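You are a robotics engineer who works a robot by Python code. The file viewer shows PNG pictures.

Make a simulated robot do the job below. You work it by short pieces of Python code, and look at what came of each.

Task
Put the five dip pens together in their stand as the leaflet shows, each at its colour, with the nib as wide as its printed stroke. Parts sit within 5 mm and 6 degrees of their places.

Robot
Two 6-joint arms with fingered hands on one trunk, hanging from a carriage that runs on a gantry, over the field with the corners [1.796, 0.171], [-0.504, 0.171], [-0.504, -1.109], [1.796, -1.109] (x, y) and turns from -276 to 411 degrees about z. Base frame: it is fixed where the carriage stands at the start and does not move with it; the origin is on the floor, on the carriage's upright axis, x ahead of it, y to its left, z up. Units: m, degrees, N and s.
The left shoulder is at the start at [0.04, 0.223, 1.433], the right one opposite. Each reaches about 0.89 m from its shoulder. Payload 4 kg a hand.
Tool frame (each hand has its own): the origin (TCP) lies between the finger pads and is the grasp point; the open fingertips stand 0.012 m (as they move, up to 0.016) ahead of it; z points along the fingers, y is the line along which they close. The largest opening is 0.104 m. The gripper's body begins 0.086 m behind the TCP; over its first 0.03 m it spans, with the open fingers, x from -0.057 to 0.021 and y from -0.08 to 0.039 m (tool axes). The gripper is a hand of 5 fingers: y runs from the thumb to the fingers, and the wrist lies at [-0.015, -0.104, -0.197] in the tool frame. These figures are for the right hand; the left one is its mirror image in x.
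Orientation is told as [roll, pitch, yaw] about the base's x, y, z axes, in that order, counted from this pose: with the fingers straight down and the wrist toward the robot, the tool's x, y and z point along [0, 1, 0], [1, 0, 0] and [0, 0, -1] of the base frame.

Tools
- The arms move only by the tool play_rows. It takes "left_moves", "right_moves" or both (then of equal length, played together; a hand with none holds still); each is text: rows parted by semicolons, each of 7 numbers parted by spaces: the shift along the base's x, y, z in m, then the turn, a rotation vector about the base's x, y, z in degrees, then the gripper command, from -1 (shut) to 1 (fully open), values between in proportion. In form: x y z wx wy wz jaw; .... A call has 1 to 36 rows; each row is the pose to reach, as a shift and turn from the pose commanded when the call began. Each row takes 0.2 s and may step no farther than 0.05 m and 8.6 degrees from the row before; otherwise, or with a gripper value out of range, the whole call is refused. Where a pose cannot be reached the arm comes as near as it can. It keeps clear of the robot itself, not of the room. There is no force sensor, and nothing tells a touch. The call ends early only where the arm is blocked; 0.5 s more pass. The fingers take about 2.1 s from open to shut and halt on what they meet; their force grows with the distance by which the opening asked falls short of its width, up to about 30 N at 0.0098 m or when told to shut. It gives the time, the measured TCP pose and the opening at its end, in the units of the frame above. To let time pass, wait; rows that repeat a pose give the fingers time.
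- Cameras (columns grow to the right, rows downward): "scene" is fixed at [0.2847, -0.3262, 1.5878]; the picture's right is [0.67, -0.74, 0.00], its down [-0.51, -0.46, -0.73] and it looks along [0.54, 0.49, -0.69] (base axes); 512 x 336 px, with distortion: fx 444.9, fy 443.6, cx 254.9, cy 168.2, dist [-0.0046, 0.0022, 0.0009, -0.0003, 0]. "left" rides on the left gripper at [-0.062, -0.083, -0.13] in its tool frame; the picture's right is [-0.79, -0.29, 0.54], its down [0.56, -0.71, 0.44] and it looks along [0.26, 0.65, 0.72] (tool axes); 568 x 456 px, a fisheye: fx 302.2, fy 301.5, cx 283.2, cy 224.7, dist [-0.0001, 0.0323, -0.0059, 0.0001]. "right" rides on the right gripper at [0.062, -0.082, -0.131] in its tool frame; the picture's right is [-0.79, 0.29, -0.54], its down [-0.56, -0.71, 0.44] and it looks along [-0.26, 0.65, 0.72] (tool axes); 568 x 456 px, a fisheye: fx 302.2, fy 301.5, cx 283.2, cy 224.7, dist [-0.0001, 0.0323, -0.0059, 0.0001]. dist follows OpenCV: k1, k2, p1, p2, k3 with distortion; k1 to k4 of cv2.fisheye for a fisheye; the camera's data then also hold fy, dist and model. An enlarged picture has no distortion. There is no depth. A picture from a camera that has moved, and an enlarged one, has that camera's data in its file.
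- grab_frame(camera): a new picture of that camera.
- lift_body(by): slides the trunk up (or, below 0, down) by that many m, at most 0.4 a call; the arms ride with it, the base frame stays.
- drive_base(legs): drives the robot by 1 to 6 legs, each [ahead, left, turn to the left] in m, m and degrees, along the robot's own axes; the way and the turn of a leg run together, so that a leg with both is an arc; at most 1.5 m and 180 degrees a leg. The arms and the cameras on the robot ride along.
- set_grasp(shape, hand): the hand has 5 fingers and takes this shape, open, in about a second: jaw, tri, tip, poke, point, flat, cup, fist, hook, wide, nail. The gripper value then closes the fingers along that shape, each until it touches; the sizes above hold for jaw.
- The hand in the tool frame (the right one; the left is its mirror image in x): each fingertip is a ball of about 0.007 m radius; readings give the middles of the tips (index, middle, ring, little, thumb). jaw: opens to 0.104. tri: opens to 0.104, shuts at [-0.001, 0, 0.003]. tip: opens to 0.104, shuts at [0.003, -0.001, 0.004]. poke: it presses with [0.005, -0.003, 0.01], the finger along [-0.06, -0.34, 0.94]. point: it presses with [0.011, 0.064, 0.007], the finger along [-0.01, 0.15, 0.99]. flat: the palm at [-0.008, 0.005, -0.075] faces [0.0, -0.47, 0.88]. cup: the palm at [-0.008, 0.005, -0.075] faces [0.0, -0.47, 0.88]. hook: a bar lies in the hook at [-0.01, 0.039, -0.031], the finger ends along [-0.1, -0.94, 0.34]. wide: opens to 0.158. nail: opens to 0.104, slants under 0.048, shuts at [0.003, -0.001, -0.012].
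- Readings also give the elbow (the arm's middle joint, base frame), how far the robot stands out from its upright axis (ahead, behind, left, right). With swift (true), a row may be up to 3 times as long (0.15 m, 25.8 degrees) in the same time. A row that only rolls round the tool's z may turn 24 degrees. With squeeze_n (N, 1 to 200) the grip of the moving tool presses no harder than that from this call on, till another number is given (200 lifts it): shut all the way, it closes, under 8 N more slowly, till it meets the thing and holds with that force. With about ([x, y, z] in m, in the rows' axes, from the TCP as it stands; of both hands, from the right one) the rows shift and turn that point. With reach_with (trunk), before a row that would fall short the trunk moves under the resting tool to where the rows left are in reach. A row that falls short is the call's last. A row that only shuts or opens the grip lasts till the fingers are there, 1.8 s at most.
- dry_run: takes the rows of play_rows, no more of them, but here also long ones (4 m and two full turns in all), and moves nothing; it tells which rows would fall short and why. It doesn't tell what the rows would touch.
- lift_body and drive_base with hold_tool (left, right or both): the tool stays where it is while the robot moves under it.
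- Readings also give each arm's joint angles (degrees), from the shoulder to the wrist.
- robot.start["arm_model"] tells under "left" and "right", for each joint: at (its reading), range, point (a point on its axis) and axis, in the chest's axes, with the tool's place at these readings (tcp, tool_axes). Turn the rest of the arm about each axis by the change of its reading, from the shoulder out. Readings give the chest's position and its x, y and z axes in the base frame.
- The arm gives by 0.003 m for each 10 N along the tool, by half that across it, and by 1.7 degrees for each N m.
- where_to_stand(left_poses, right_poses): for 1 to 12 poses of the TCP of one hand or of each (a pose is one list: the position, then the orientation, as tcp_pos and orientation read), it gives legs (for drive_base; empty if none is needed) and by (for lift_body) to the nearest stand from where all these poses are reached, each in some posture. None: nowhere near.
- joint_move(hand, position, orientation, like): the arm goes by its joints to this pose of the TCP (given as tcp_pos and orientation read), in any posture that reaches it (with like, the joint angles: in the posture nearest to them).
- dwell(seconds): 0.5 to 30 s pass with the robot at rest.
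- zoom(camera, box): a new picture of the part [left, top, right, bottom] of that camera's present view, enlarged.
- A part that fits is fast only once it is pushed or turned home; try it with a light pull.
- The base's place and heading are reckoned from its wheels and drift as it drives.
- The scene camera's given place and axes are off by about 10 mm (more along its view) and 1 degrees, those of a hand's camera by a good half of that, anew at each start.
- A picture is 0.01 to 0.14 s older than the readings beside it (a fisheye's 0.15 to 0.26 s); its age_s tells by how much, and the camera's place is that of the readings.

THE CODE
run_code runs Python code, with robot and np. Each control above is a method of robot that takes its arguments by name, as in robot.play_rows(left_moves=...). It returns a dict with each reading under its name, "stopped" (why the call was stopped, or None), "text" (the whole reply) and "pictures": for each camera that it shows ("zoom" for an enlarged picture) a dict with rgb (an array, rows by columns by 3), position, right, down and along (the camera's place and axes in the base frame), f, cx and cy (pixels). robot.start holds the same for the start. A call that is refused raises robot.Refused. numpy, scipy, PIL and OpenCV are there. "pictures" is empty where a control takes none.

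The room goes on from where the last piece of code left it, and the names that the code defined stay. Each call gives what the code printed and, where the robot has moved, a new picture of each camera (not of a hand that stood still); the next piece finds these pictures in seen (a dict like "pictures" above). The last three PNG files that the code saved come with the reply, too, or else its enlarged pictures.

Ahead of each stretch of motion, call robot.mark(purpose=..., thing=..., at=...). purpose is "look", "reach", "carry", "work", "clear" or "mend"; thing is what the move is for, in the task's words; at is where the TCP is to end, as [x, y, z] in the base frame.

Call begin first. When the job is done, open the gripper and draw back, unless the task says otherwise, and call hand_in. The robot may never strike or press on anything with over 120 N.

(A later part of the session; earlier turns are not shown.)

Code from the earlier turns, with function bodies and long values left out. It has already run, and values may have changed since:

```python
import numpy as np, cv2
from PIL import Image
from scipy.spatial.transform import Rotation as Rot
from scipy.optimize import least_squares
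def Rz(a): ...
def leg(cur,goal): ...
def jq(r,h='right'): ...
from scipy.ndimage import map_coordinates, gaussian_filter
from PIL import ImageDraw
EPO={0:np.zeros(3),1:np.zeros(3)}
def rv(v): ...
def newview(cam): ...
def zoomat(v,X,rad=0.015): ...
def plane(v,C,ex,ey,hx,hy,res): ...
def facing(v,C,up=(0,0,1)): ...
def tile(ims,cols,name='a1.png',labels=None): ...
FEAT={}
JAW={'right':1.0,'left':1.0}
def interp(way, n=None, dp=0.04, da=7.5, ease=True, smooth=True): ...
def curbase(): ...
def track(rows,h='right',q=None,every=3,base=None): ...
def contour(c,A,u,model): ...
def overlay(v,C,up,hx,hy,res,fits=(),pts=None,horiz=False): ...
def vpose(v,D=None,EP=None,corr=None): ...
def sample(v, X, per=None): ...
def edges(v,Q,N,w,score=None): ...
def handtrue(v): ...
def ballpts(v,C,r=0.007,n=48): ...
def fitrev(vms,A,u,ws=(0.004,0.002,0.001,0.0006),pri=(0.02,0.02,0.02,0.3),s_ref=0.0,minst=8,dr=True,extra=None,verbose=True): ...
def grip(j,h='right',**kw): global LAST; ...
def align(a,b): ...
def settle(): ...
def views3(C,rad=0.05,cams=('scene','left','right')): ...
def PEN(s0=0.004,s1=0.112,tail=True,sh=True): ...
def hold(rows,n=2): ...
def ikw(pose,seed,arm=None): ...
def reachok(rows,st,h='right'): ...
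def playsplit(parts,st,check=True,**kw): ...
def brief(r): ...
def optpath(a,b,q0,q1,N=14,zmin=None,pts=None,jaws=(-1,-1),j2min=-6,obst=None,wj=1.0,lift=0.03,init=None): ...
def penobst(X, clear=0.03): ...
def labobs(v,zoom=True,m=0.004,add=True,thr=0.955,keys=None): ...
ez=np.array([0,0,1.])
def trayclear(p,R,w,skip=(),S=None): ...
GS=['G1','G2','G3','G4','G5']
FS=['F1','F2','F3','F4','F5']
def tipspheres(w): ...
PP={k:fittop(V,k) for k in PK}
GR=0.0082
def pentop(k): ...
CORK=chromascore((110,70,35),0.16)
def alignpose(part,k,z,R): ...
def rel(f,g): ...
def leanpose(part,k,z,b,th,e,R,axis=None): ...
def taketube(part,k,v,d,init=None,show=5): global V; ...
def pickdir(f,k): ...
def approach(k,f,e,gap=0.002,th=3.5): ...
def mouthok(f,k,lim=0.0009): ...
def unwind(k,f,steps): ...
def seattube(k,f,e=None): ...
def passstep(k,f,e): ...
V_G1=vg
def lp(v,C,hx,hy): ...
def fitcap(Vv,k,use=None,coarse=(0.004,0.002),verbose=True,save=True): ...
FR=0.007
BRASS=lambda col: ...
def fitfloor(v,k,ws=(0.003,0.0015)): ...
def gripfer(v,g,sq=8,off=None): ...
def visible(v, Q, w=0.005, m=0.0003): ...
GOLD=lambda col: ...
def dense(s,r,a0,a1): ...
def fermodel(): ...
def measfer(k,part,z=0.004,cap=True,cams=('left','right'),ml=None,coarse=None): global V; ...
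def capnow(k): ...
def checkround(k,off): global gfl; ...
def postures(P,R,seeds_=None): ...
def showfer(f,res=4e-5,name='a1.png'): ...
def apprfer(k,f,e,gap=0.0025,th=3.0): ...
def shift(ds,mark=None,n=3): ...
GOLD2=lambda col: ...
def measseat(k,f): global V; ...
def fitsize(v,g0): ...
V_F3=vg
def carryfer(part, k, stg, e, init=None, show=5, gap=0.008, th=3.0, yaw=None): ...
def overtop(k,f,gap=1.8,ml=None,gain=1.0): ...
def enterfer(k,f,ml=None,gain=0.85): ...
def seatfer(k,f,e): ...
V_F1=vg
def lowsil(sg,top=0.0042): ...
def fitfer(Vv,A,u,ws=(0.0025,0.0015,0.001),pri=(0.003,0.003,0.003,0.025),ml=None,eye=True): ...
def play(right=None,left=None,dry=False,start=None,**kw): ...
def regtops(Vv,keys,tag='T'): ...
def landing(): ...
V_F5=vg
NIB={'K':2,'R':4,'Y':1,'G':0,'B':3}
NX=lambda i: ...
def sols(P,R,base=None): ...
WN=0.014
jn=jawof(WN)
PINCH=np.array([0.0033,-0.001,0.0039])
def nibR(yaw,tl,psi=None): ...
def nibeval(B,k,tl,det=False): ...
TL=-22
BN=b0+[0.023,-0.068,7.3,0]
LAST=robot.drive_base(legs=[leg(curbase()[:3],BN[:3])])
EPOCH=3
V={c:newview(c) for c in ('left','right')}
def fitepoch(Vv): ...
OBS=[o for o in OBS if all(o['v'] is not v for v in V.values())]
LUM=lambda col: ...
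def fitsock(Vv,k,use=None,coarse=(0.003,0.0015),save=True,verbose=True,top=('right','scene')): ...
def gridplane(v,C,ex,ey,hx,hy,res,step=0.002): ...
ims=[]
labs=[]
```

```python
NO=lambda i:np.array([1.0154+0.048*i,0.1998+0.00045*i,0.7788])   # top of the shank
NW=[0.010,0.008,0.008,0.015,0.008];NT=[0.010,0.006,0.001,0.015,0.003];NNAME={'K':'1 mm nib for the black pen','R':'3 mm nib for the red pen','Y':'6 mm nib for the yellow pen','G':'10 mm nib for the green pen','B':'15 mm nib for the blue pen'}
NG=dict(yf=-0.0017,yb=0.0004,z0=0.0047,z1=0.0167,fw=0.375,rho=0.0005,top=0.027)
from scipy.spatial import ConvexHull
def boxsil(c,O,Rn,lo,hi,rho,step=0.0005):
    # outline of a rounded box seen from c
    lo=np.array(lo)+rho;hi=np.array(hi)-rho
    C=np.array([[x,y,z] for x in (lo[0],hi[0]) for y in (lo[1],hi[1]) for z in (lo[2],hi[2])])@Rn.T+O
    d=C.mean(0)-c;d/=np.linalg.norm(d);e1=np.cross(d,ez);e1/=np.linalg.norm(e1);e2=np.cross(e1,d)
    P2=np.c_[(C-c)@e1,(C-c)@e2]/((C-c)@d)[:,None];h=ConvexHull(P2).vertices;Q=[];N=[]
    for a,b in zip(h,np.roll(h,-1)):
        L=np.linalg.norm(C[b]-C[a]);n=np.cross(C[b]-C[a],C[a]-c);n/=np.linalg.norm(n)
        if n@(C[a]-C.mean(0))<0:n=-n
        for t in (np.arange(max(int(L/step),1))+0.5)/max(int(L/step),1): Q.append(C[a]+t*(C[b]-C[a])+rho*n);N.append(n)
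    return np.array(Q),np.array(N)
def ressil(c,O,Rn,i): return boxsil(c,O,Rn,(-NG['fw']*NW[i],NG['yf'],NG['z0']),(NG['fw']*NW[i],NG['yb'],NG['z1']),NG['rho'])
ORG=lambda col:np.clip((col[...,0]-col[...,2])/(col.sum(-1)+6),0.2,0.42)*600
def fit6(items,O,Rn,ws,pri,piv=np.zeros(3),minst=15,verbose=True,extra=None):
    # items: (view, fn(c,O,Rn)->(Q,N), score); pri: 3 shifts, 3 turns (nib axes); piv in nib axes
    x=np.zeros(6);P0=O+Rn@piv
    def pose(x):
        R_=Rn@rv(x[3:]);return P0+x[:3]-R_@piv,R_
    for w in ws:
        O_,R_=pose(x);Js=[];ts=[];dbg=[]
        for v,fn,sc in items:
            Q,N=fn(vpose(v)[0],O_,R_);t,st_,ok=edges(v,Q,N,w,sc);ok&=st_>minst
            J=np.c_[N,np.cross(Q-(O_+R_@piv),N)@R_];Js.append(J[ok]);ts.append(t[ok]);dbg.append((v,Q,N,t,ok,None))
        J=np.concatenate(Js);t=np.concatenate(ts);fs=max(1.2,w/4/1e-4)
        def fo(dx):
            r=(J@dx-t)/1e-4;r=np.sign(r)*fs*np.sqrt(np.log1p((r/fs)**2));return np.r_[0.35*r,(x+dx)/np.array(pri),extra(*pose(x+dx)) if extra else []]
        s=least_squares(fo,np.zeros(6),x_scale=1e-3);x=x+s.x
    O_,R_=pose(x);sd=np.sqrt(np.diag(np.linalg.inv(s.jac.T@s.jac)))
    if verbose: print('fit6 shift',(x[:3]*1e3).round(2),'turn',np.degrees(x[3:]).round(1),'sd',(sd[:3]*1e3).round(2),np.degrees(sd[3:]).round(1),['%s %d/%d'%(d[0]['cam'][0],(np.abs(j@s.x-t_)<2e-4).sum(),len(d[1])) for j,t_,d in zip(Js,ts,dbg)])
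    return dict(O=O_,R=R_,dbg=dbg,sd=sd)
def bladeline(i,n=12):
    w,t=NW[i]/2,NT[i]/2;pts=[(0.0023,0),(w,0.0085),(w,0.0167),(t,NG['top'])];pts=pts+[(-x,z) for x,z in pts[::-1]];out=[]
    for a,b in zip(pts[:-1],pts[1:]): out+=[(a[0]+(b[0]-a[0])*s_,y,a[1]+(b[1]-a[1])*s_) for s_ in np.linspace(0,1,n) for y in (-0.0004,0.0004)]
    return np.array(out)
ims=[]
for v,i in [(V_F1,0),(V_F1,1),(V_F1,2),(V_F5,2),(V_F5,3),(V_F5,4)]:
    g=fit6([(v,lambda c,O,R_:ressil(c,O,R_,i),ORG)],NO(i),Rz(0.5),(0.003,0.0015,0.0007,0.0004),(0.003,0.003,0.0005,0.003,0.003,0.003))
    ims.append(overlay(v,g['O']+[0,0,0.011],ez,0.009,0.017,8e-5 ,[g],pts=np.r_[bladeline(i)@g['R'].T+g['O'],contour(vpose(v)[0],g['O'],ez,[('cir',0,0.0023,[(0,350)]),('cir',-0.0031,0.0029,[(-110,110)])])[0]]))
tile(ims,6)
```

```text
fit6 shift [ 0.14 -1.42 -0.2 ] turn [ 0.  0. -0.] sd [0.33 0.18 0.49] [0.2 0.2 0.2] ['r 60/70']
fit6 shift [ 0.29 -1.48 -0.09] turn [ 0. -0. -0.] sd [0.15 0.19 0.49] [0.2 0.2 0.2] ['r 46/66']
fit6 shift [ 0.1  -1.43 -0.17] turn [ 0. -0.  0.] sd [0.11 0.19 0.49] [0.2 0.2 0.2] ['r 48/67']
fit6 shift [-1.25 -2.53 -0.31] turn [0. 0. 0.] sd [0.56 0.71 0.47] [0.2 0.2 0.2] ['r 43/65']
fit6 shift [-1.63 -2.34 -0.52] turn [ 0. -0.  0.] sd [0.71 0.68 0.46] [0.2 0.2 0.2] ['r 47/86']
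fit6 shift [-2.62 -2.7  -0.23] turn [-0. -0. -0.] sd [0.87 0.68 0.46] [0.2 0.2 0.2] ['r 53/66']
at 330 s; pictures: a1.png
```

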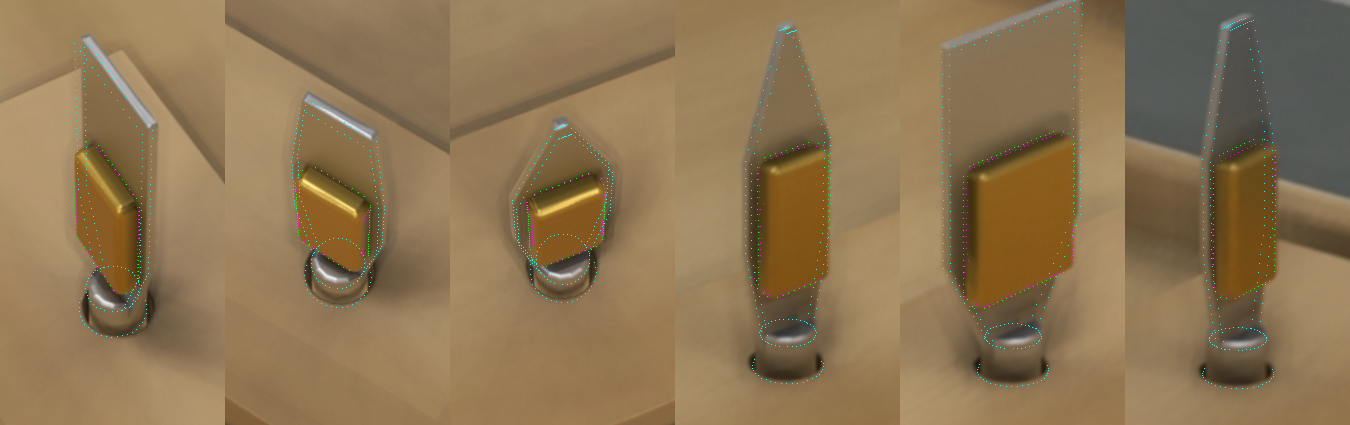

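```python
GP=np.array([0,-0.00065,0.0112]);RN0=Rz(0.5)
HPN=np.array([[0.0064,0.013,0.011],[0.0009,-0.015,0.011],[-0.01,0.03,-0.013],[-0.028,0.028,-0.016],[0.062,-0.082,-0.105]])
NLEFT={0,1,2,3,4}
def checknib(i):
    global gn
    settle();v=newview('right');zoomat(v,NO(i)+GP,0.03);zoomat(v,NO(i)+GP,0.018);zoomat(v,NO(i)+GP,0.011)
    gn=fit6([(v,lambda c,O,R_:ressil(c,O,R_,i),ORG)],NO(i),RN0,(0.004,0.002,0.001,0.0005,0.0004),(0.003,0.003,0.0012,0.003,0.003,0.003),piv=GP)
    p,R=handtrue(v);T=np.array(LAST['right_fingertips'])[[0,4]]
    print('pinch - target, mm',((p+R@PINCH-gn['O']-gn['R']@GP)*1e3).round(2),'tips',T.tolist())
    tile([overlay(v,gn['O']+GP,ez,0.024,0.022,7e-5,[gn],pts=np.concatenate([ballpts(v,c) for c in p+T@R.T]+[bladeline(i)@gn['R'].T+gn['O'],contour(vpose(v)[0],gn['O'],ez,[('cir',0,0.0023,[(0,350)]),('cir',-0.0031,0.0029,[(-110,110)])])[0]]))],1)
    return v,gn
def gotonib(st,k,prev=None,up=0.0):
    i=NIB[k];R=nibR(90.5,TL);P=NO(i)+RN0@GP-R@PINCH;a=(st[0]+[0,0,up],st[1]);b=(P+[0,0,0.042],R)
    W=optpath(a,b,ikw(a,jq(LAST)),ikw(b,(-40,40,75,-15,-55,103)),pts=HPN,zmin=0.822,jaws=(jn,jn),lift=0.02,obst=lambda X:penobst(X,0.016))
    first=[(st[0]+[0,0,up*0.3],st[1],jn),(*a,jn)] if up else []
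    rest=interp(W,dp=0.042,da=8.0)+[(P+[0,0,0.026],R,jn),(P+[0,0,0.012],R,jn),(P+[0,0,0.003],R,jn),(P+[0,0,0.001],R,jn)]
    track(first+rest,every=5)
    sk=['N%d'%(j+1) for j in range(5) if j==i or j not in NLEFT]+GS+FS
    cl=min(trayclear(p_,R_,WN,skip=sk,S=tipspheres(WN)) for p_,R_,_ in rest);print('tray clearance',round(cl,4));assert cl>0.002
    assert reachok((first+rest)[:36],st)
    if up: robot.mark(purpose='clear',thing=prev,at=a[0].tolist());grip(jn)
    playsplit(([(None,first)] if up else [])+[(('reach',NNAME[k]),hold(rest,2))],st)
    return checknib(i)
vg,gn=gotonib(handtrue(V['right']),'K')
```

```text
4 [0.868 0.18  0.925] [-36.  41. 110. -11. -64.  62.] 0.0 0.068 elb [ 1.12 -0.09  1.2 ] w [0.86 0.06 1.12]
   9 [1.06  0.197 0.859] [-45.  44.  89. -13. -61.  98.] 0.0 0.087 elb [ 1.15 -0.09  1.23] w [0.98 0.09 1.04]
   14 [1.113 0.2   0.798] [-35.  36.  68. -18. -52. 101.] 0.0 0.082 elb [ 1.11 -0.11  1.19] w [1.02 0.1  0.97]
   15 [1.113 0.2   0.796] [-35.  36.  68. -18. -52. 101.] 0.0 0.081 elb [ 1.11 -0.11  1.19] w [1.02 0.1  0.97]
track right 16 rows: min sv 0.068 margin 21 err 0.0000 max dq 11
tray clearance 0.009
t 333.9 stopped None tcp [1.1135, 0.1997, 0.7951] [-20.4, -7.6, 71.1] w 0.0126 q [-34.4, 35.9, 0.0, 66.7, -18.5, -50.9, 101.4] z 1.432
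  off target mm [-0.61  0.52 -2.09] deg [-0.11  0.07  0.17]
fit6 shift [ 0.52  2.48 -0.99] turn [ 0. -0.  0.] sd [1.24 0.5  0.92] [0.2 0.2 0.2] ['r 66/68']
pinch - target, mm [-1.14 -1.97 -0.1 ] tips [[0.0064, 0.013, 0.0041], [0.0009, -0.0151, 0.0037]]
at 334 s; pictures: scene, right, a1.png
```

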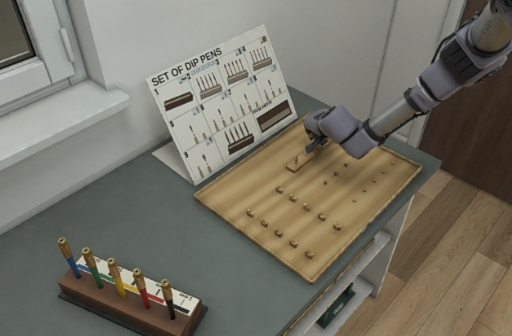

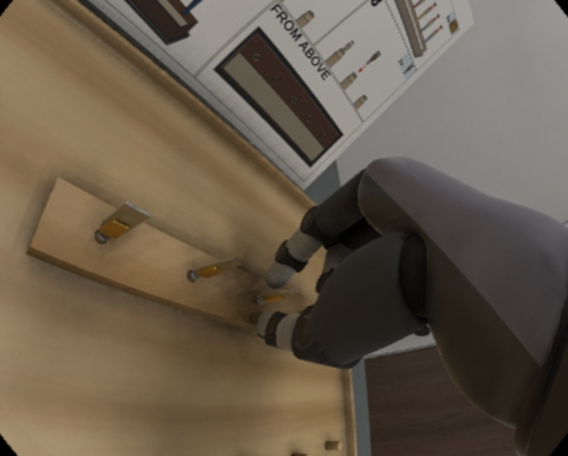

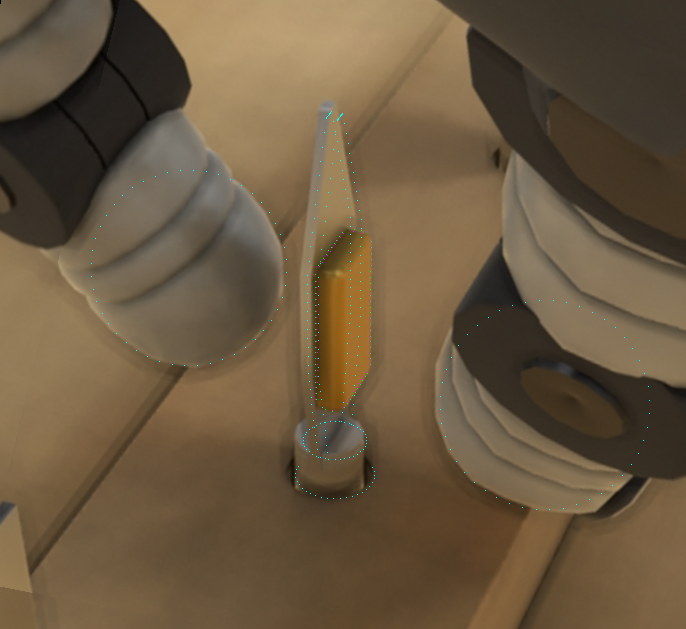

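```python
def ressil(c,O,Rn,i): return boxsil(c,O,Rn,(-NG['fw']*NW[i],NG['yf'],NG['z0']),(NG['fw']*NW[i],-0.00035,NG['z1']),NG['rho'])
def rackfit(v,i,show=True):
    global gn
    js=[j for j in sorted(NLEFT) if i-2<=j<=i]
    js=[j for j in js if zoomat(v,NO(j)+GP,0.018) is not None]
    hs=[j for j in range(5) if i-2<=j<i and j not in NLEFT and zoomat(v,NO(j),0.012) is not None]
    it=[(v,(lambda j:lambda c,O,R_:ressil(c,O+R_@RN0.T@(NO(j)-NO(i)),R_,j))(j),ORG) for j in js]
    it+=[(v,(lambda j:lambda c,O,R_:contour(c,O+R_@RN0.T@(NO(j)-NO(i)),R_[:,2],[dense(-0.0031,0.0029,0,355)])[:2])(j),lambda col:-col.mean(-1)) for j in hs]
    gn=fit6(it,NO(i),RN0,(0.004,0.002,0.001,0.0005,0.0004),(0.003,0.003,0.0015,0.002,0.002,0.003),piv=GP)
    p,R=handtrue(v);T=np.array(LAST['right_fingertips'])[[0,4]]
    print('pinch - target, mm',((p+R@PINCH-gn['O']-gn['R']@GP)*1e3).round(2),'tips',T.tolist())
    ims=[overlay(v,gn['O']+GP,ez,0.024,0.022,8e-5,[gn],pts=np.concatenate([ballpts(v,c) for c in p+T@R.T]+[bladeline(i)@gn['R'].T+gn['O'],contour(vpose(v)[0],gn['O'],ez,[('cir',0,0.0023,[(0,350)]),('cir',-0.0031,0.0029,[(-110,110)])])[0]]))]
    for j in js[:-1]+hs:
        O=gn['O']+NO(j)-NO(i);ims.append(overlay(v,O+GP,ez,0.012,0.022,8e-5,[gn],pts=np.r_[bladeline(j)@gn['R'].T+O,contour(vpose(v)[0],O,ez,[('cir',0,0.0023,[(0,350)]),('cir',-0.0031,0.0029,[(-110,110)])])[0]]))
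    Image.fromarray(np.concatenate(ims,1)).save('a1.png');return gn
gn=rackfit(vg,2)
```

```text
fit6 shift [-0.33  2.16 -0.16] turn [-0.   0.   0.1] sd [0.19 0.11 0.28] [0.1 0.1 0.1] ['r 38/72', 'r 28/65', 'r 33/65']
pinch - target, mm [-0.29 -1.65 -0.93] tips [[0.0064, 0.013, 0.0041], [0.0009, -0.0151, 0.0037]]
at 334 s; pictures: a1.png
```

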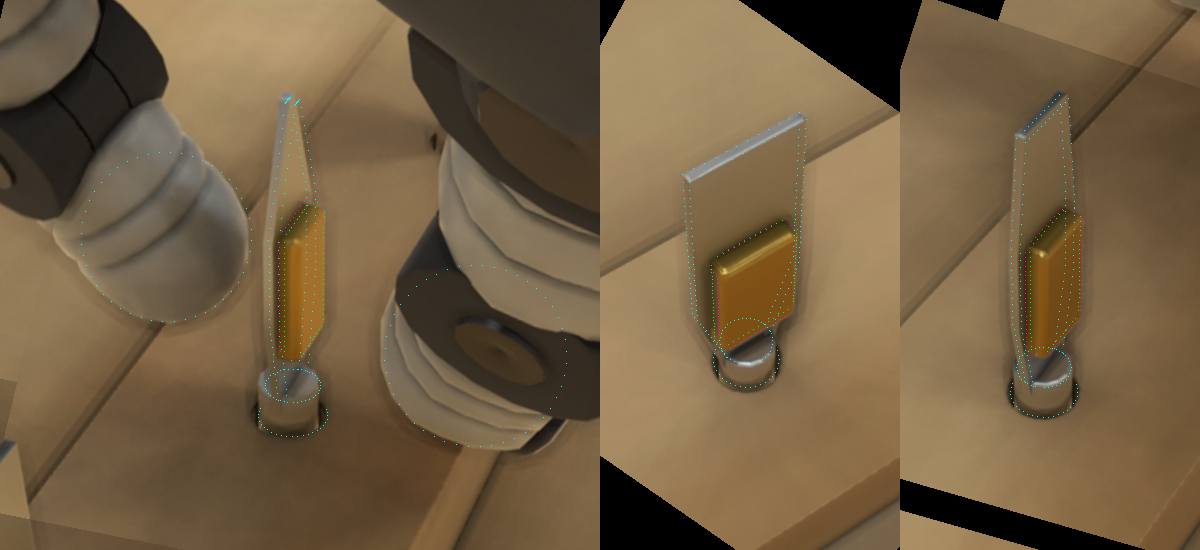

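```python
def gripnib(v,gn,sq=8):
    st=handtrue(v);P=gn['O']+gn['R']@GP-st[1]@PINCH;j=JAW['right']
    r=play([(P,st[1],j),(P,st[1],j),(P,st[1],-1)],start=st,squeeze_n=sq)
    print(np.array(r['right_fingertips'])[[0,4]].tolist());return P,st[1]
def looknib(i,O,Rn,name='a1.png'):
    settle();v=newview('right');zoomat(v,O+GP,0.03);zoomat(v,O+GP,0.018);zoomat(v,O+[0,0,0.02],0.011);zoomat(v,O,0.011)
    tile([overlay(v,O+GP,ez,0.022,0.022,6e-5,pts=np.concatenate([bladeline(i)@Rn.T+O,contour(vpose(v)[0],O,Rn[:,2],[('cir',0,0.00245,[(0,350)]),('cir',-0.0031,0.0029,[(-110,110)])])[0]]))],1,name);return v
stg=gripnib(vg,gn)
vh=looknib(2,gn['O'],gn['R'])
```

```text
t 335.9 stopped None tcp [1.1137, 0.2013, 0.7961] [-20.6, -7.7, 71.0] w 0.0 q [-34.4, 36.1, 0.0, 66.7, -18.3, -50.9, 101.4] z 1.432
  off target mm [1.02 0.68 0.82] deg [ 0.18 -0.03 -0.06]
[[0.0064, 0.0039, 0.0037], [-0.001, -0.0081, 0.0027]]
at 336 s; pictures: scene, right, a1.png
```

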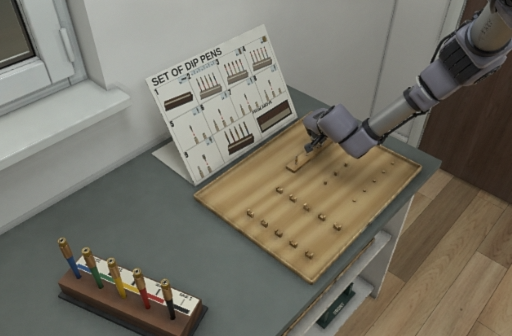

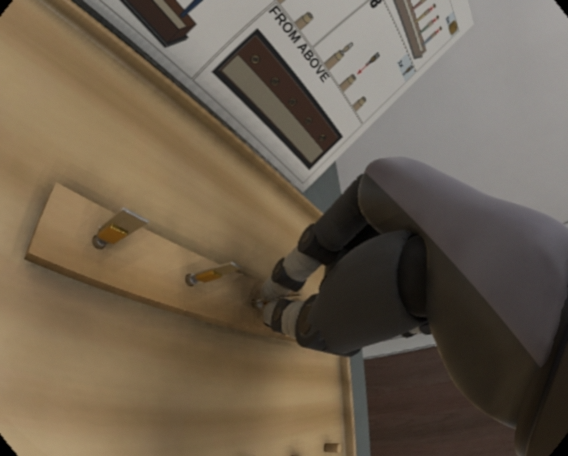

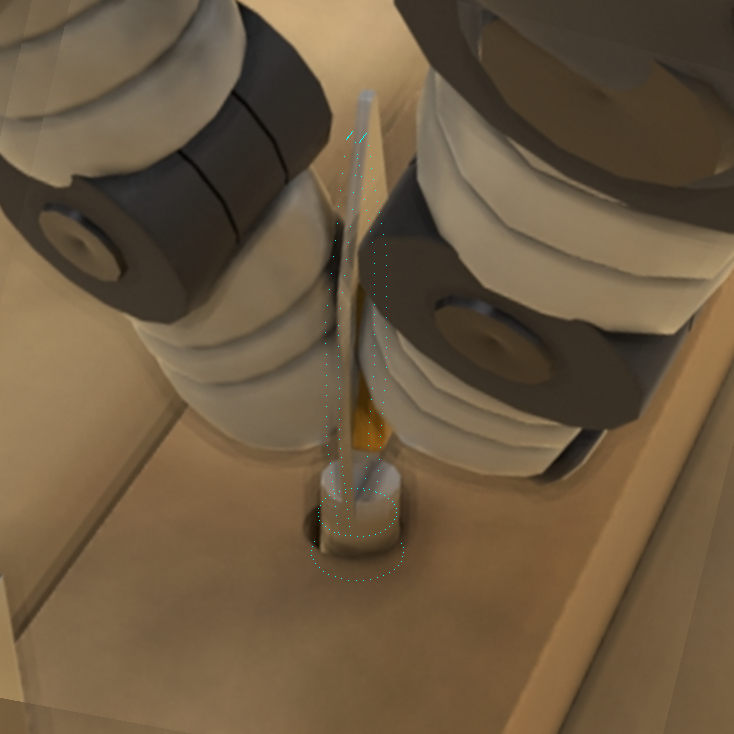

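```python
robot.mark(purpose='carry',thing=NNAME['K'],at=(pentop('K')+[0,0,0.025]).tolist())
rows=[(stg[0]+[0,0,z],stg[1],-1) for z in (0.005,0.012,0.020,0.028)]
playsplit([(None,hold(rows,2))],stg);NLEFT.discard(2)
print(np.array(LAST['right_fingertips'])[[0,4]].tolist())
O_=gn['O']+[0,0,0.028]
settle();vh=newview('right')
for z in (-0.008,0.005,0.02): zoomat(vh,O_+[0,0,z],0.011)
zoomat(vh,O_+[0,0,0.008],0.03)
sc=newview('scene');zoomat(sc,O_,0.02)
tile([overlay(vh,O_+[0,0,0.008],ez,0.016,0.022,5e-5),overlay(sc,O_+[0,0,0.008],ez,0.016,0.022,5e-5)],2)
```

```text
t 337.2 stopped None tcp [1.1135, 0.2015, 0.8225] [-20.5, -7.6, 71.0] w 0.0 q [-40.3, 40.2, 0.0, 75.3, -13.9, -55.3, 102.5] z 1.432
  off target mm [ 0.29 -1.    0.5 ] deg [0.09 0.07 0.01]
[[0.0055, 0.0026, 0.0035], [-0.001, -0.0081, 0.0027]]
at 337 s; pictures: scene, right, a1.png
```

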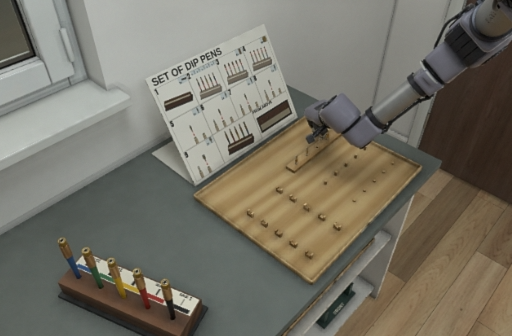

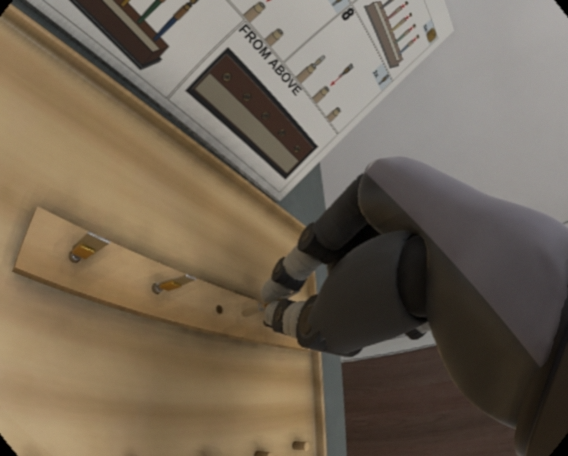

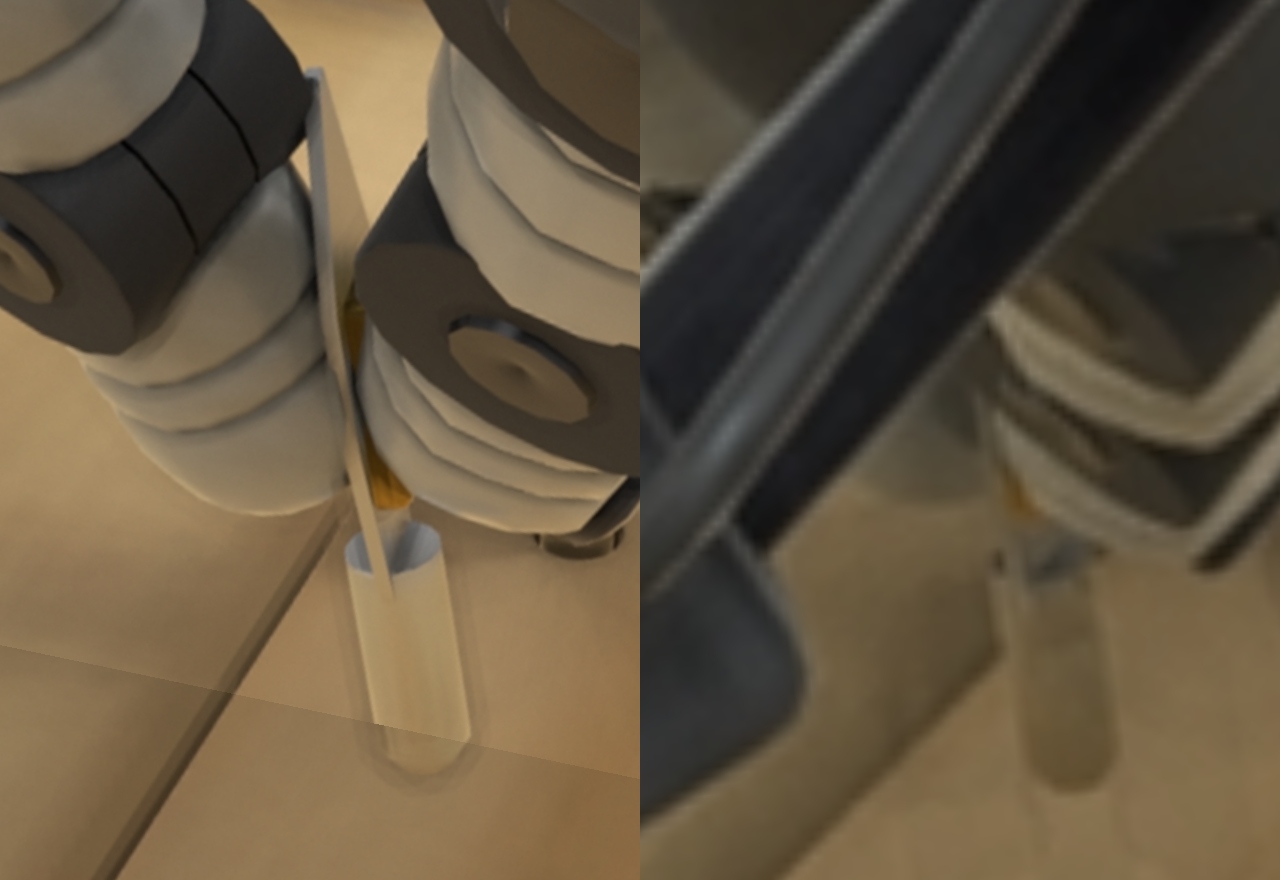

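```python
SR=0.00245;SL=0.012
def shanksil(c,O,R_,s0=-0.0102,s1=-0.0012): return contour(c,O,R_[:,2],[('sil',s0,s1,SR,SR),('sil',s0+0.0005,s1-0.0005,SR,SR)])[:2]
def shanktop(c,O,R_): return contour(c,O,R_[:,2],[dense(-0.0001,SR-0.0001,5,80),dense(-0.0001,SR-0.0001,-80,-35),dense(-0.0001,SR-0.0001,95,140),dense(-0.0001,SR-0.0001,-130,-95)])[:2]
def shankend(c,O,R_): return contour(c,O,R_[:,2],[dense(-SL,0.0018,-50,50)])[:2]
def segs(c,O,R_,L,step=0.0006):
    Q=[];N=[]
    for a,b,o in L:
        a=O+R_@np.array(a);b=O+R_@np.array(b);n=np.cross(b-a,a-c);n/=np.linalg.norm(n)
        if n@(R_@np.array(o,float))<0:n=-n
        m=max(int(np.linalg.norm(b-a)/step),1)
        for t in (np.arange(m)+0.5)/m: Q.append(a+t*(b-a));N.append(n)
    return np.array(Q),np.array(N)
def lerp(a,b,t): return tuple(np.array(a)+t*(np.array(b)-np.array(a)))
def nearedge(c,O,R_,i):
    w,t=NW[i]/2,NT[i]/2;T=NG['top'];L=[]
    for y in (0.0004,-0.0004):
        L.append((lerp((-SR,y,0),(-w,y,0.0085),0.1),lerp((-SR,y,0),(-w,y,0.0085),0.7),(0,y,0)))
    L.append((lerp((-w,-0.0004,0.0167),(-t,-0.0004,T),0.1),lerp((-w,-0.0004,0.0167),(-t,-0.0004,T),0.9),(0,-1,0)))
    L.append((lerp((-w,0.0004,0.0167),(-t,0.0004,T),0.1),lerp((-w,0.0004,0.0167),(-t,0.0004,T),0.9),(0,1,0)))
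    L.append((lerp((w,-0.0004,0.0167),(t,-0.0004,T),0.4),lerp((w,-0.0004,0.0167),(t,-0.0004,T),0.95),(1,0,0)))
    L+=[((t,0.0003,T),(t,-0.0003,T),(0,0,1))]*3
    return segs(c,O,R_,L)
def nibpts(v,O,R_,i): return np.concatenate([bladeline(i)@R_.T+O,contour(vpose(v)[0],O,R_[:,2],[('cir',0,SR,[(0,350)]),('cir',-SL+0.001,SR,[(-90,90)]),('cir',-SL,0.0018,[(-90,90)])])[0]])
def pix2(v,C,hx,hy,res,i,j,up=ez):
    ex,ey,d=facing(v,C,up);return C+ex*(i*res-hx)+ey*(hy-j*res)
C_=O_+[0,0,0.008];c_=vpose(vh)[0];p,R=handtrue(vh)
obs_=[((0,0,0.027),pix2(vh,C_,0.016,0.022,5e-5,316,74)),((0,0,0),pix2(vh,C_,0.016,0.022,5e-5,393,547))]
def fo(x):
    R_=RN0@rv(x[3:]);O=O_+x[:3];r=[np.cross(O+R_@np.array(X)-c_,(Y-c_)/np.linalg.norm(Y-c_))/1e-4 for X,Y in obs_]
    return np.r_[np.concatenate(r),(O+R_@GP-p-R@PINCH)/0.001,x[3:]/[0.3,0.05,0.05]]
x=least_squares(fo,np.zeros(6),x_scale=1e-3).x;print(x[:3]*1e3,np.degrees(x[3:]))
g=fit6([(vh,shanksil,None),(vh,shanktop,None),(vh,lambda c,O,R_:nearedge(c,O,R_,2),None)],O_+x[:3],RN0@rv(x[3:]),(0.0005,0.0003,0.0003),(0.001,0.001,0.001,0.05,0.05,0.1),piv=GP,minst=4)
print('nib turn',np.degrees(Rot.from_matrix(RN0.T@g['R']).as_rotvec()),'grip point in tool',(g['O']+g['R']@GP-p)@R)
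# the scene camera, shifted to suit
gs=fit6([(sc,shanksil,None)],g['O'],g['R'],(0.002,0.001,0.0005),(0.002,0.002,0.002,0.002,0.002,0.002),minst=3)
tile([overlay(vh,C_,ez,0.016,0.022,5e-5,[g],pts=nibpts(vh,g['O'],g['R'],2)),overlay(sc,C_,ez,0.016,0.022,5e-5,[gs],pts=nibpts(sc,gs['O'],gs['R'],2))],2)
```

```text
[ 1.2204 -3.5203  1.43  ] [-8.9829  0.0239 -0.0872]
fit6 shift [-0.28 -0.08  0.08] turn [ 0.6 -2.3  8. ] sd [0.69 0.27 0.5 ] [0.3 0.8 1.3] ['r 26/26', 'r 62/70', 'r 53/56']
nib turn [-8.324  -1.6751  8.0815] grip point in tool [ 0.0021 -0.0015  0.0032]
fit6 shift [ 0.06 -0.12  0.02] turn [-0. -0.  0.] sd [1.57 1.27 1.98] [0.1 0.1 0.1] ['s 19/26']
at 337 s; pictures: a1.png
```

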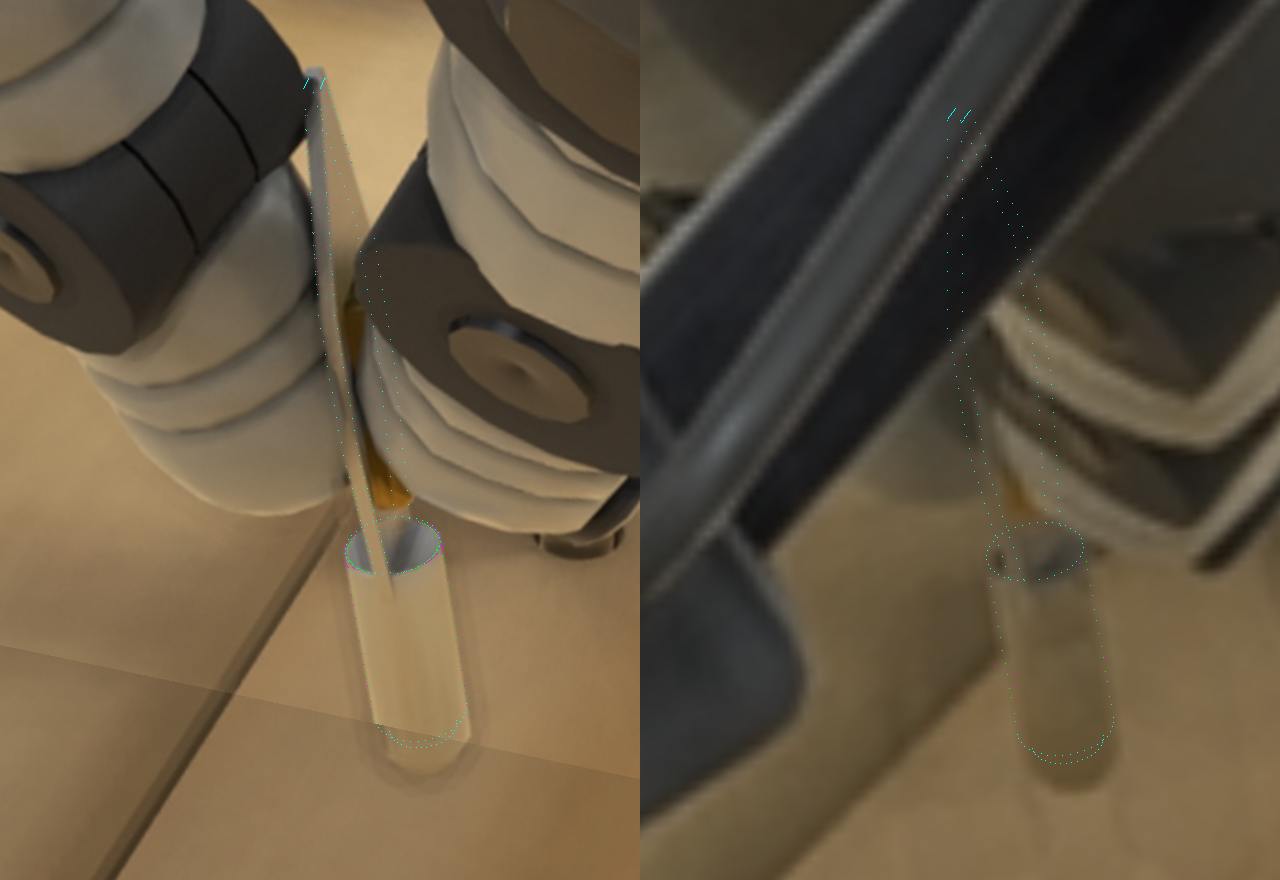

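```python
SL=0.014;SR=0.0025;NG['top']=0.0275
RND=Rz(109.7)
def inhandnib(g,v):
    p,R=handtrue(v);return dict(O=(g['O']-p)@R,R=R.T@g['R'])
def nibpose(H,k,z,Rn=None):
    # tool pose that stands the nib on pen k's axis with its shank's end z over the top
    Rn=(align(ez,PP[k]['u'])@RND) if Rn is None else Rn;R=Rn@H['R'].T
    return pentop(k)+PP[k]['u']*z+Rn[:,2]*SL-R@H['O'],R
NDONE=[]
def nibobst(X,clear):
    out=[penobst(X,clear)]
    for k in NDONE:
        c=pentop(k);dz=np.maximum(X[...,2]-c[2]-0.028,0);out.append(clear+0.003-np.sqrt(((X[...,:2]-c[:2])**2).sum(-1)+dz**2))
    return np.max(out,0)
def carrynib(k,H,st,gap=0.009,init=None,go=True):
    E=nibpose(H,k,gap+0.012);up=(st[0]+[0,0,0.014],st[1]);end=H['O']-H['R'][:,2]*SL
    pts=np.r_[[end],HPN]
    W=optpath(up,E,ikw(up,jq(LAST)),ikw(E,(10,0,95,10,-58,-41)),pts=pts,zmin=0.815,obst=lambda X:nibobst(X,0.018),lift=0.04,init=init)
    WR=hold(interp([(*st,-1)]+W,dp=0.042,da=8.0)+[(E[0]-[0,0,0.009],E[1],-1),(E[0]-[0,0,0.012],E[1],-1)],3)
    track(WR,every=4);X=np.array([p_+pts@R_.T for p_,R_,_ in WR[:-5]]);print('pen clearance',(0.018-nibobst(X,0.018)).min().round(4))
    low=[(p_+R_@end) for p_,R_,_ in WR];print('over the rack',[round(x[2],3) for x in low if x[0]>0.99])
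    assert reachok(WR[:36],st)
    if go: playsplit([(('carry',NNAME[k]),WR)],st)
H=inhandnib(g,vh);print(H)
carrynib('K',H,handtrue(vh),go=False)
```

```text
{'O': array([ 0.0053, -0.0037,  0.0137]), 'R': array([[-0.8146,  0.5188, -0.2594],
       [ 0.4616,  0.8506,  0.2517],
       [ 0.3512,  0.0853, -0.9324]])}
   3 [0.997 0.184 0.882] [-45.  42.  98. -18. -64.  91.] 0.0 0.081 elb [ 1.15 -0.1   1.23] w [0.94 0.06 1.06]
   7 [0.849 0.157 0.933] [-36.  33. 113. -22. -63.  61.] 0.0 0.076 elb [ 1.11 -0.13  1.18] w [0.85 0.02 1.11]
   11 [0.696 0.125 0.965] [-21.  15. 117. -15. -57.  21.] 0.0 0.088 elb [ 1.02 -0.18  1.11] w [0.77 0.01 1.14]
   15 [0.542 0.088 0.977] [ -5.   0. 111.   0. -54. -18.] 0.0 0.092 elb [ 0.89 -0.21  1.09] w [0.67 0.01 1.14]
   19 [0.488 0.074 0.967] [ -0.  -3. 105.   7. -52. -30.] 0.0 0.091 elb [ 0.85 -0.21  1.09] w [0.63 0.01 1.13]
   22 [0.488 0.074 0.967] [ -0.  -3. 105.   7. -52. -30.] 0.0 0.091 elb [ 0.85 -0.21  1.09] w [0.63 0.01 1.13]
track right 23 rows: min sv 0.076 margin 20 err 0.0000 max dq 10
pen clearance 0.02
over the rack [np.float64(0.81), np.float64(0.825), np.float64(0.839), np.float64(0.853)]
at 337 s; pictures: scene
```

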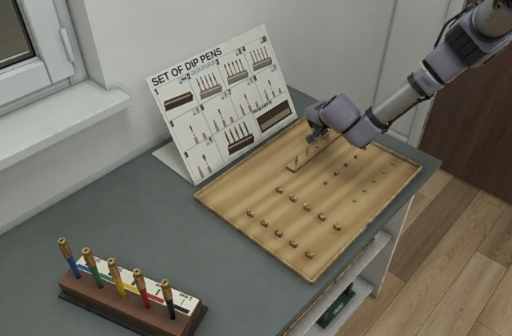

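```python
carrynib('K',H,handtrue(vh))
def nibviews(k,H,cams=('left','right','scene')):
    global V
    V=views3([pentop(k)+[0,0,0.012]],0.03,cams=cams);regtops(V,[]);p,R=handtrue(V['right']);O=p+R@H['O'];Rn=R@H['R']
    for c in V:
        for z in ((-0.014,0.0,0.018) if c=='right' else (-0.008,0.012)): zoomat(V[c],O+Rn[:,2]*z,0.011)
        zoomat(V[c],pentop(k),0.011)
    return O,Rn
def shownib(k,g,fits=(),res=6e-5,cams=None,hy=0.027,name='a1.png'):
    tile([overlay(V[c],g['O']+[0,0,0.002],ez,0.012,hy,res,[g]+list(fits) if 'dbg' in g else fits,pts=np.r_[nibpts(V[c],g['O'],g['R'],NIB[k]),contour(vpose(V[c])[0],PP[k]['A'],PP[k]['u'],[('cir',0.16,0.0029,[(0,350)]),('cir',0.1597,FR,[(0,350)])])[0]]) for c in (cams or V)],3,name)
O_,Rn_=nibviews('K',H);shownib('K',dict(O=O_,R=Rn_));print(np.array(LAST['right_fingertips'])[[0,4]].tolist())
```

```text
3 [0.997 0.184 0.882] [-45.  42.  98. -18. -64.  91.] 0.0 0.081 elb [ 1.15 -0.1   1.23] w [0.94 0.06 1.06]
   7 [0.849 0.157 0.933] [-36.  33. 113. -22. -63.  61.] 0.0 0.076 elb [ 1.11 -0.13  1.18] w [0.85 0.02 1.11]
   11 [0.696 0.125 0.965] [-21.  15. 117. -15. -57.  21.] 0.0 0.088 elb [ 1.02 -0.18  1.11] w [0.77 0.01 1.14]
   15 [0.542 0.088 0.977] [ -5.   0. 111.   0. -54. -18.] 0.0 0.092 elb [ 0.89 -0.21  1.09] w [0.67 0.01 1.14]
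   19 [0.488 0.074 0.967] [ -0.  -3. 105.   7. -52. -30.] 0.0 0.091 elb [ 0.85 -0.21  1.09] w [0.63 0.01 1.13]
   22 [0.488 0.074 0.967] [ -0.  -3. 105.   7. -52. -30.] 0.0 0.091 elb [ 0.85 -0.21  1.09] w [0.63 0.01 1.13]
track right 23 rows: min sv 0.076 margin 20 err 0.0000 max dq 10
pen clearance 0.02
over the rack [np.float64(0.81), np.float64(0.825), np.float64(0.839), np.float64(0.853)]
t 341.9 stopped None tcp [0.4899, 0.0728, 0.9678] [-15.4, -14.9, 170.9] w 0.0 q [-0.3, -3.0, 0.0, 105.0, 6.5, -51.6, -30.1] z 1.432
  off target mm [-0.09  0.08 -0.2 ] deg [ 0.23  0.05 -0.39]
  registered [('left', (6, 0.09), ['tK', 'sK', 'sR', 'sY', 'sG', 'e0']), ('right', (16, 0.1), ['tK', 'sK', 'tR', 'sR', 'tY', 'sY', 'tG', 'sG', 'tB', 'sB', 'e0', 'e1', 'e2', 'e3', 'e4', 'e5'])]
[[0.0055, 0.0026, 0.0035], [0.0006, -0.0085, 0.0021]]
at 342 s; pictures: scene, right, a1.png
```

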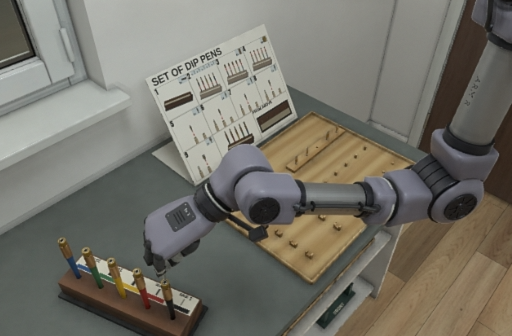

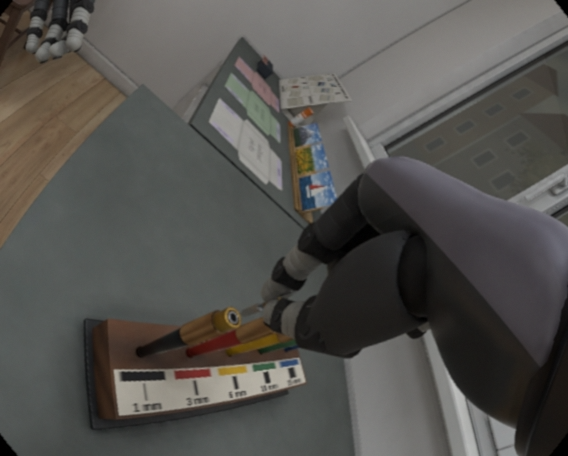

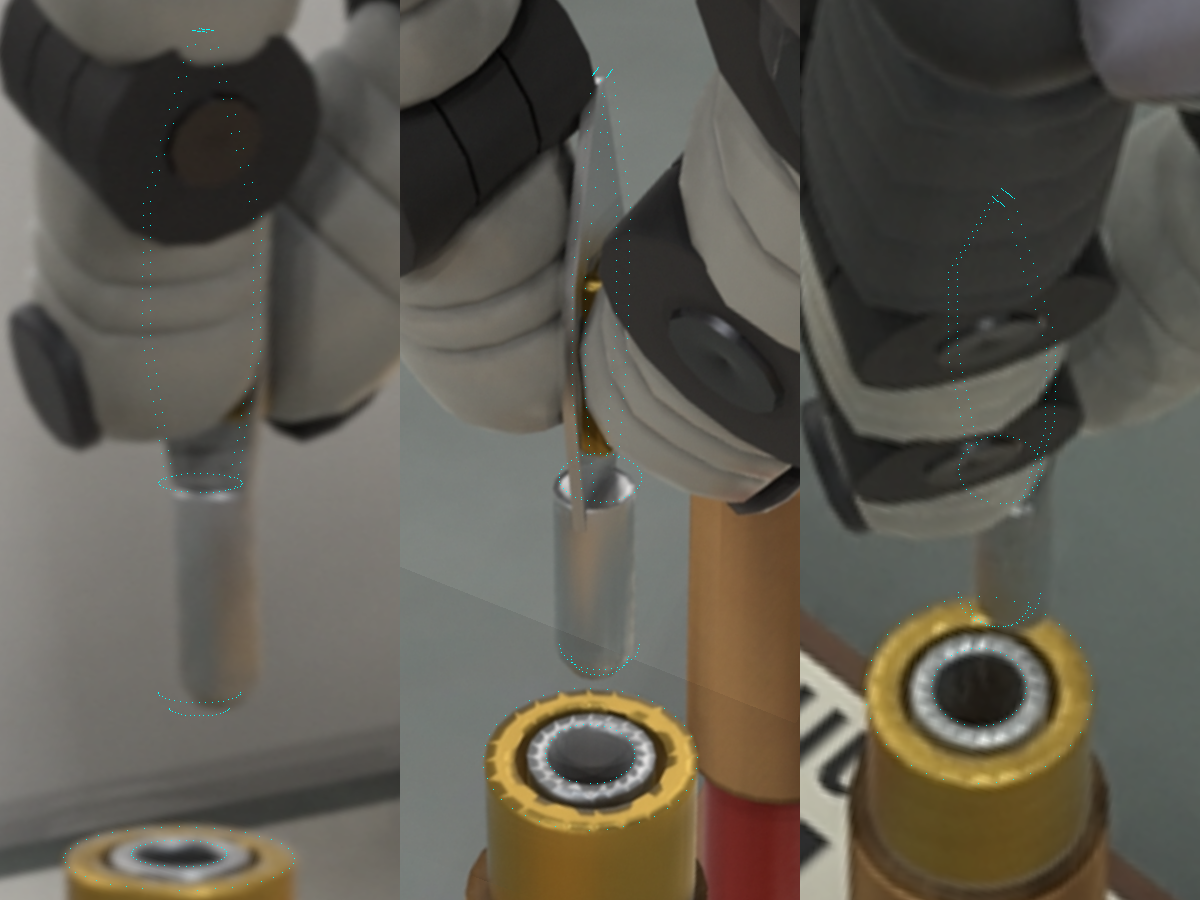

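```python
SL=0.0135;SR=0.00245
def shanksil(c,O,R_,s0=-0.0113,s1=-0.0012): return contour(c,O,R_[:,2],[('sil',s0,s1,SR,SR),('sil',s0+0.0005,s1-0.0005,SR,SR)])[:2]
def shankend(c,O,R_): return contour(c,O,R_[:,2],[dense(-SL,0.0015,-40,40)])[:2]
def fitnib(k,O,Rn,smin=-0.0113,use=('left','right','scene'),end=True,coarse=(0.0016,0.001)):
    i=NIB[k];use=[c for c in use if c in V]
    sil=lambda c,O,R_:shanksil(c,O,R_,smin)
    sils=lambda c,O,R_:shanksil(c,O,R_,smin,-0.005)
    g=dict(O=O,R=Rn)
    if coarse:
        # slide the two edges of the shank across the left picture together
        v=V['left'];ex,ey,d=facing(v,O);Q,N=sil(vpose(v)[0],O,Rn);ts=np.arange(-0.0026,0.0026,5e-5)
        col,ok=sample(v,Q[:,None]+ts[None,:,None]*ex,per=1);gr=np.linalg.norm(np.gradient(gaussian_filter(col,(0,4,0),mode='nearest'),axis=1),axis=2)
        sg=N@ex>0;sc_=np.sqrt(gr[sg]).mean(0)*np.sqrt(gr[~sg]).mean(0);t=ts[sc_.argmax()]
        dr_=vpose(V['right'])[0]-O;dr_/=np.linalg.norm(dr_);g=dict(O=O+dr_*t/(dr_@ex),R=Rn);print('coarse shift mm',round(t*1e3,2))
    it=[(V[c],sils if c=='scene' else sil,None) for c in use if c!='scene' or smin<-0.007]+[(V['right'],shanktop,None),(V['right'],lambda c,O,R_:nearedge(c,O,R_,i),None)]
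    if end: it+=[(V[c],shankend,None) for c in use if c!='scene']
    g=fit6(it,g['O'],g['R'],(0.0008,0.0005,0.0003,0.0003),(0.002,0.002,0.002,0.05,0.05,0.08),piv=np.array([0,0,-0.006]),minst=3)
    E=g['O']-g['R'][:,2]*SL;g['end']=E;g['H']=inhandnib(g,V['right']);rvv=np.degrees(Rot.from_matrix((align(ez,PP[k]['u'])@RND).T@g['R']).as_rotvec());g['turn']=rvv
    print('end - top mm',((E-pentop(k))*1e3).round(2),'turn (width, normal, axis)',rvv.round(1),'| in hand',(g['H']['O']*1e3).round(1),np.degrees(Rot.from_matrix(g['H']['R']@(nibR(90.5,TL).T@RN0).T).as_rotvec()).round(1))
    return g
g=fitnib('K',O_,Rn_);shownib('K',g)
```

```text
coarse shift mm 0.95
fit6 shift [-0.16 -0.42 -0.71] turn [-0.8  1.6 -2.2] sd [0.05 0.07 0.05] [0.3 0.5 1.3] ['l 15/30', 'r 28/30', 's 7/18', 'r 49/70', 'r 48/59', 'l 27/27', 'r 27/27']
end - top mm [ 1.76 -1.87  9.57] turn (width, normal, axis) [-0.9  1.3 -2.6] | in hand [ 6.3 -4.2 13.3] [ 5.9 -2.7 -8.6]
at 342 s; pictures: a1.png
```

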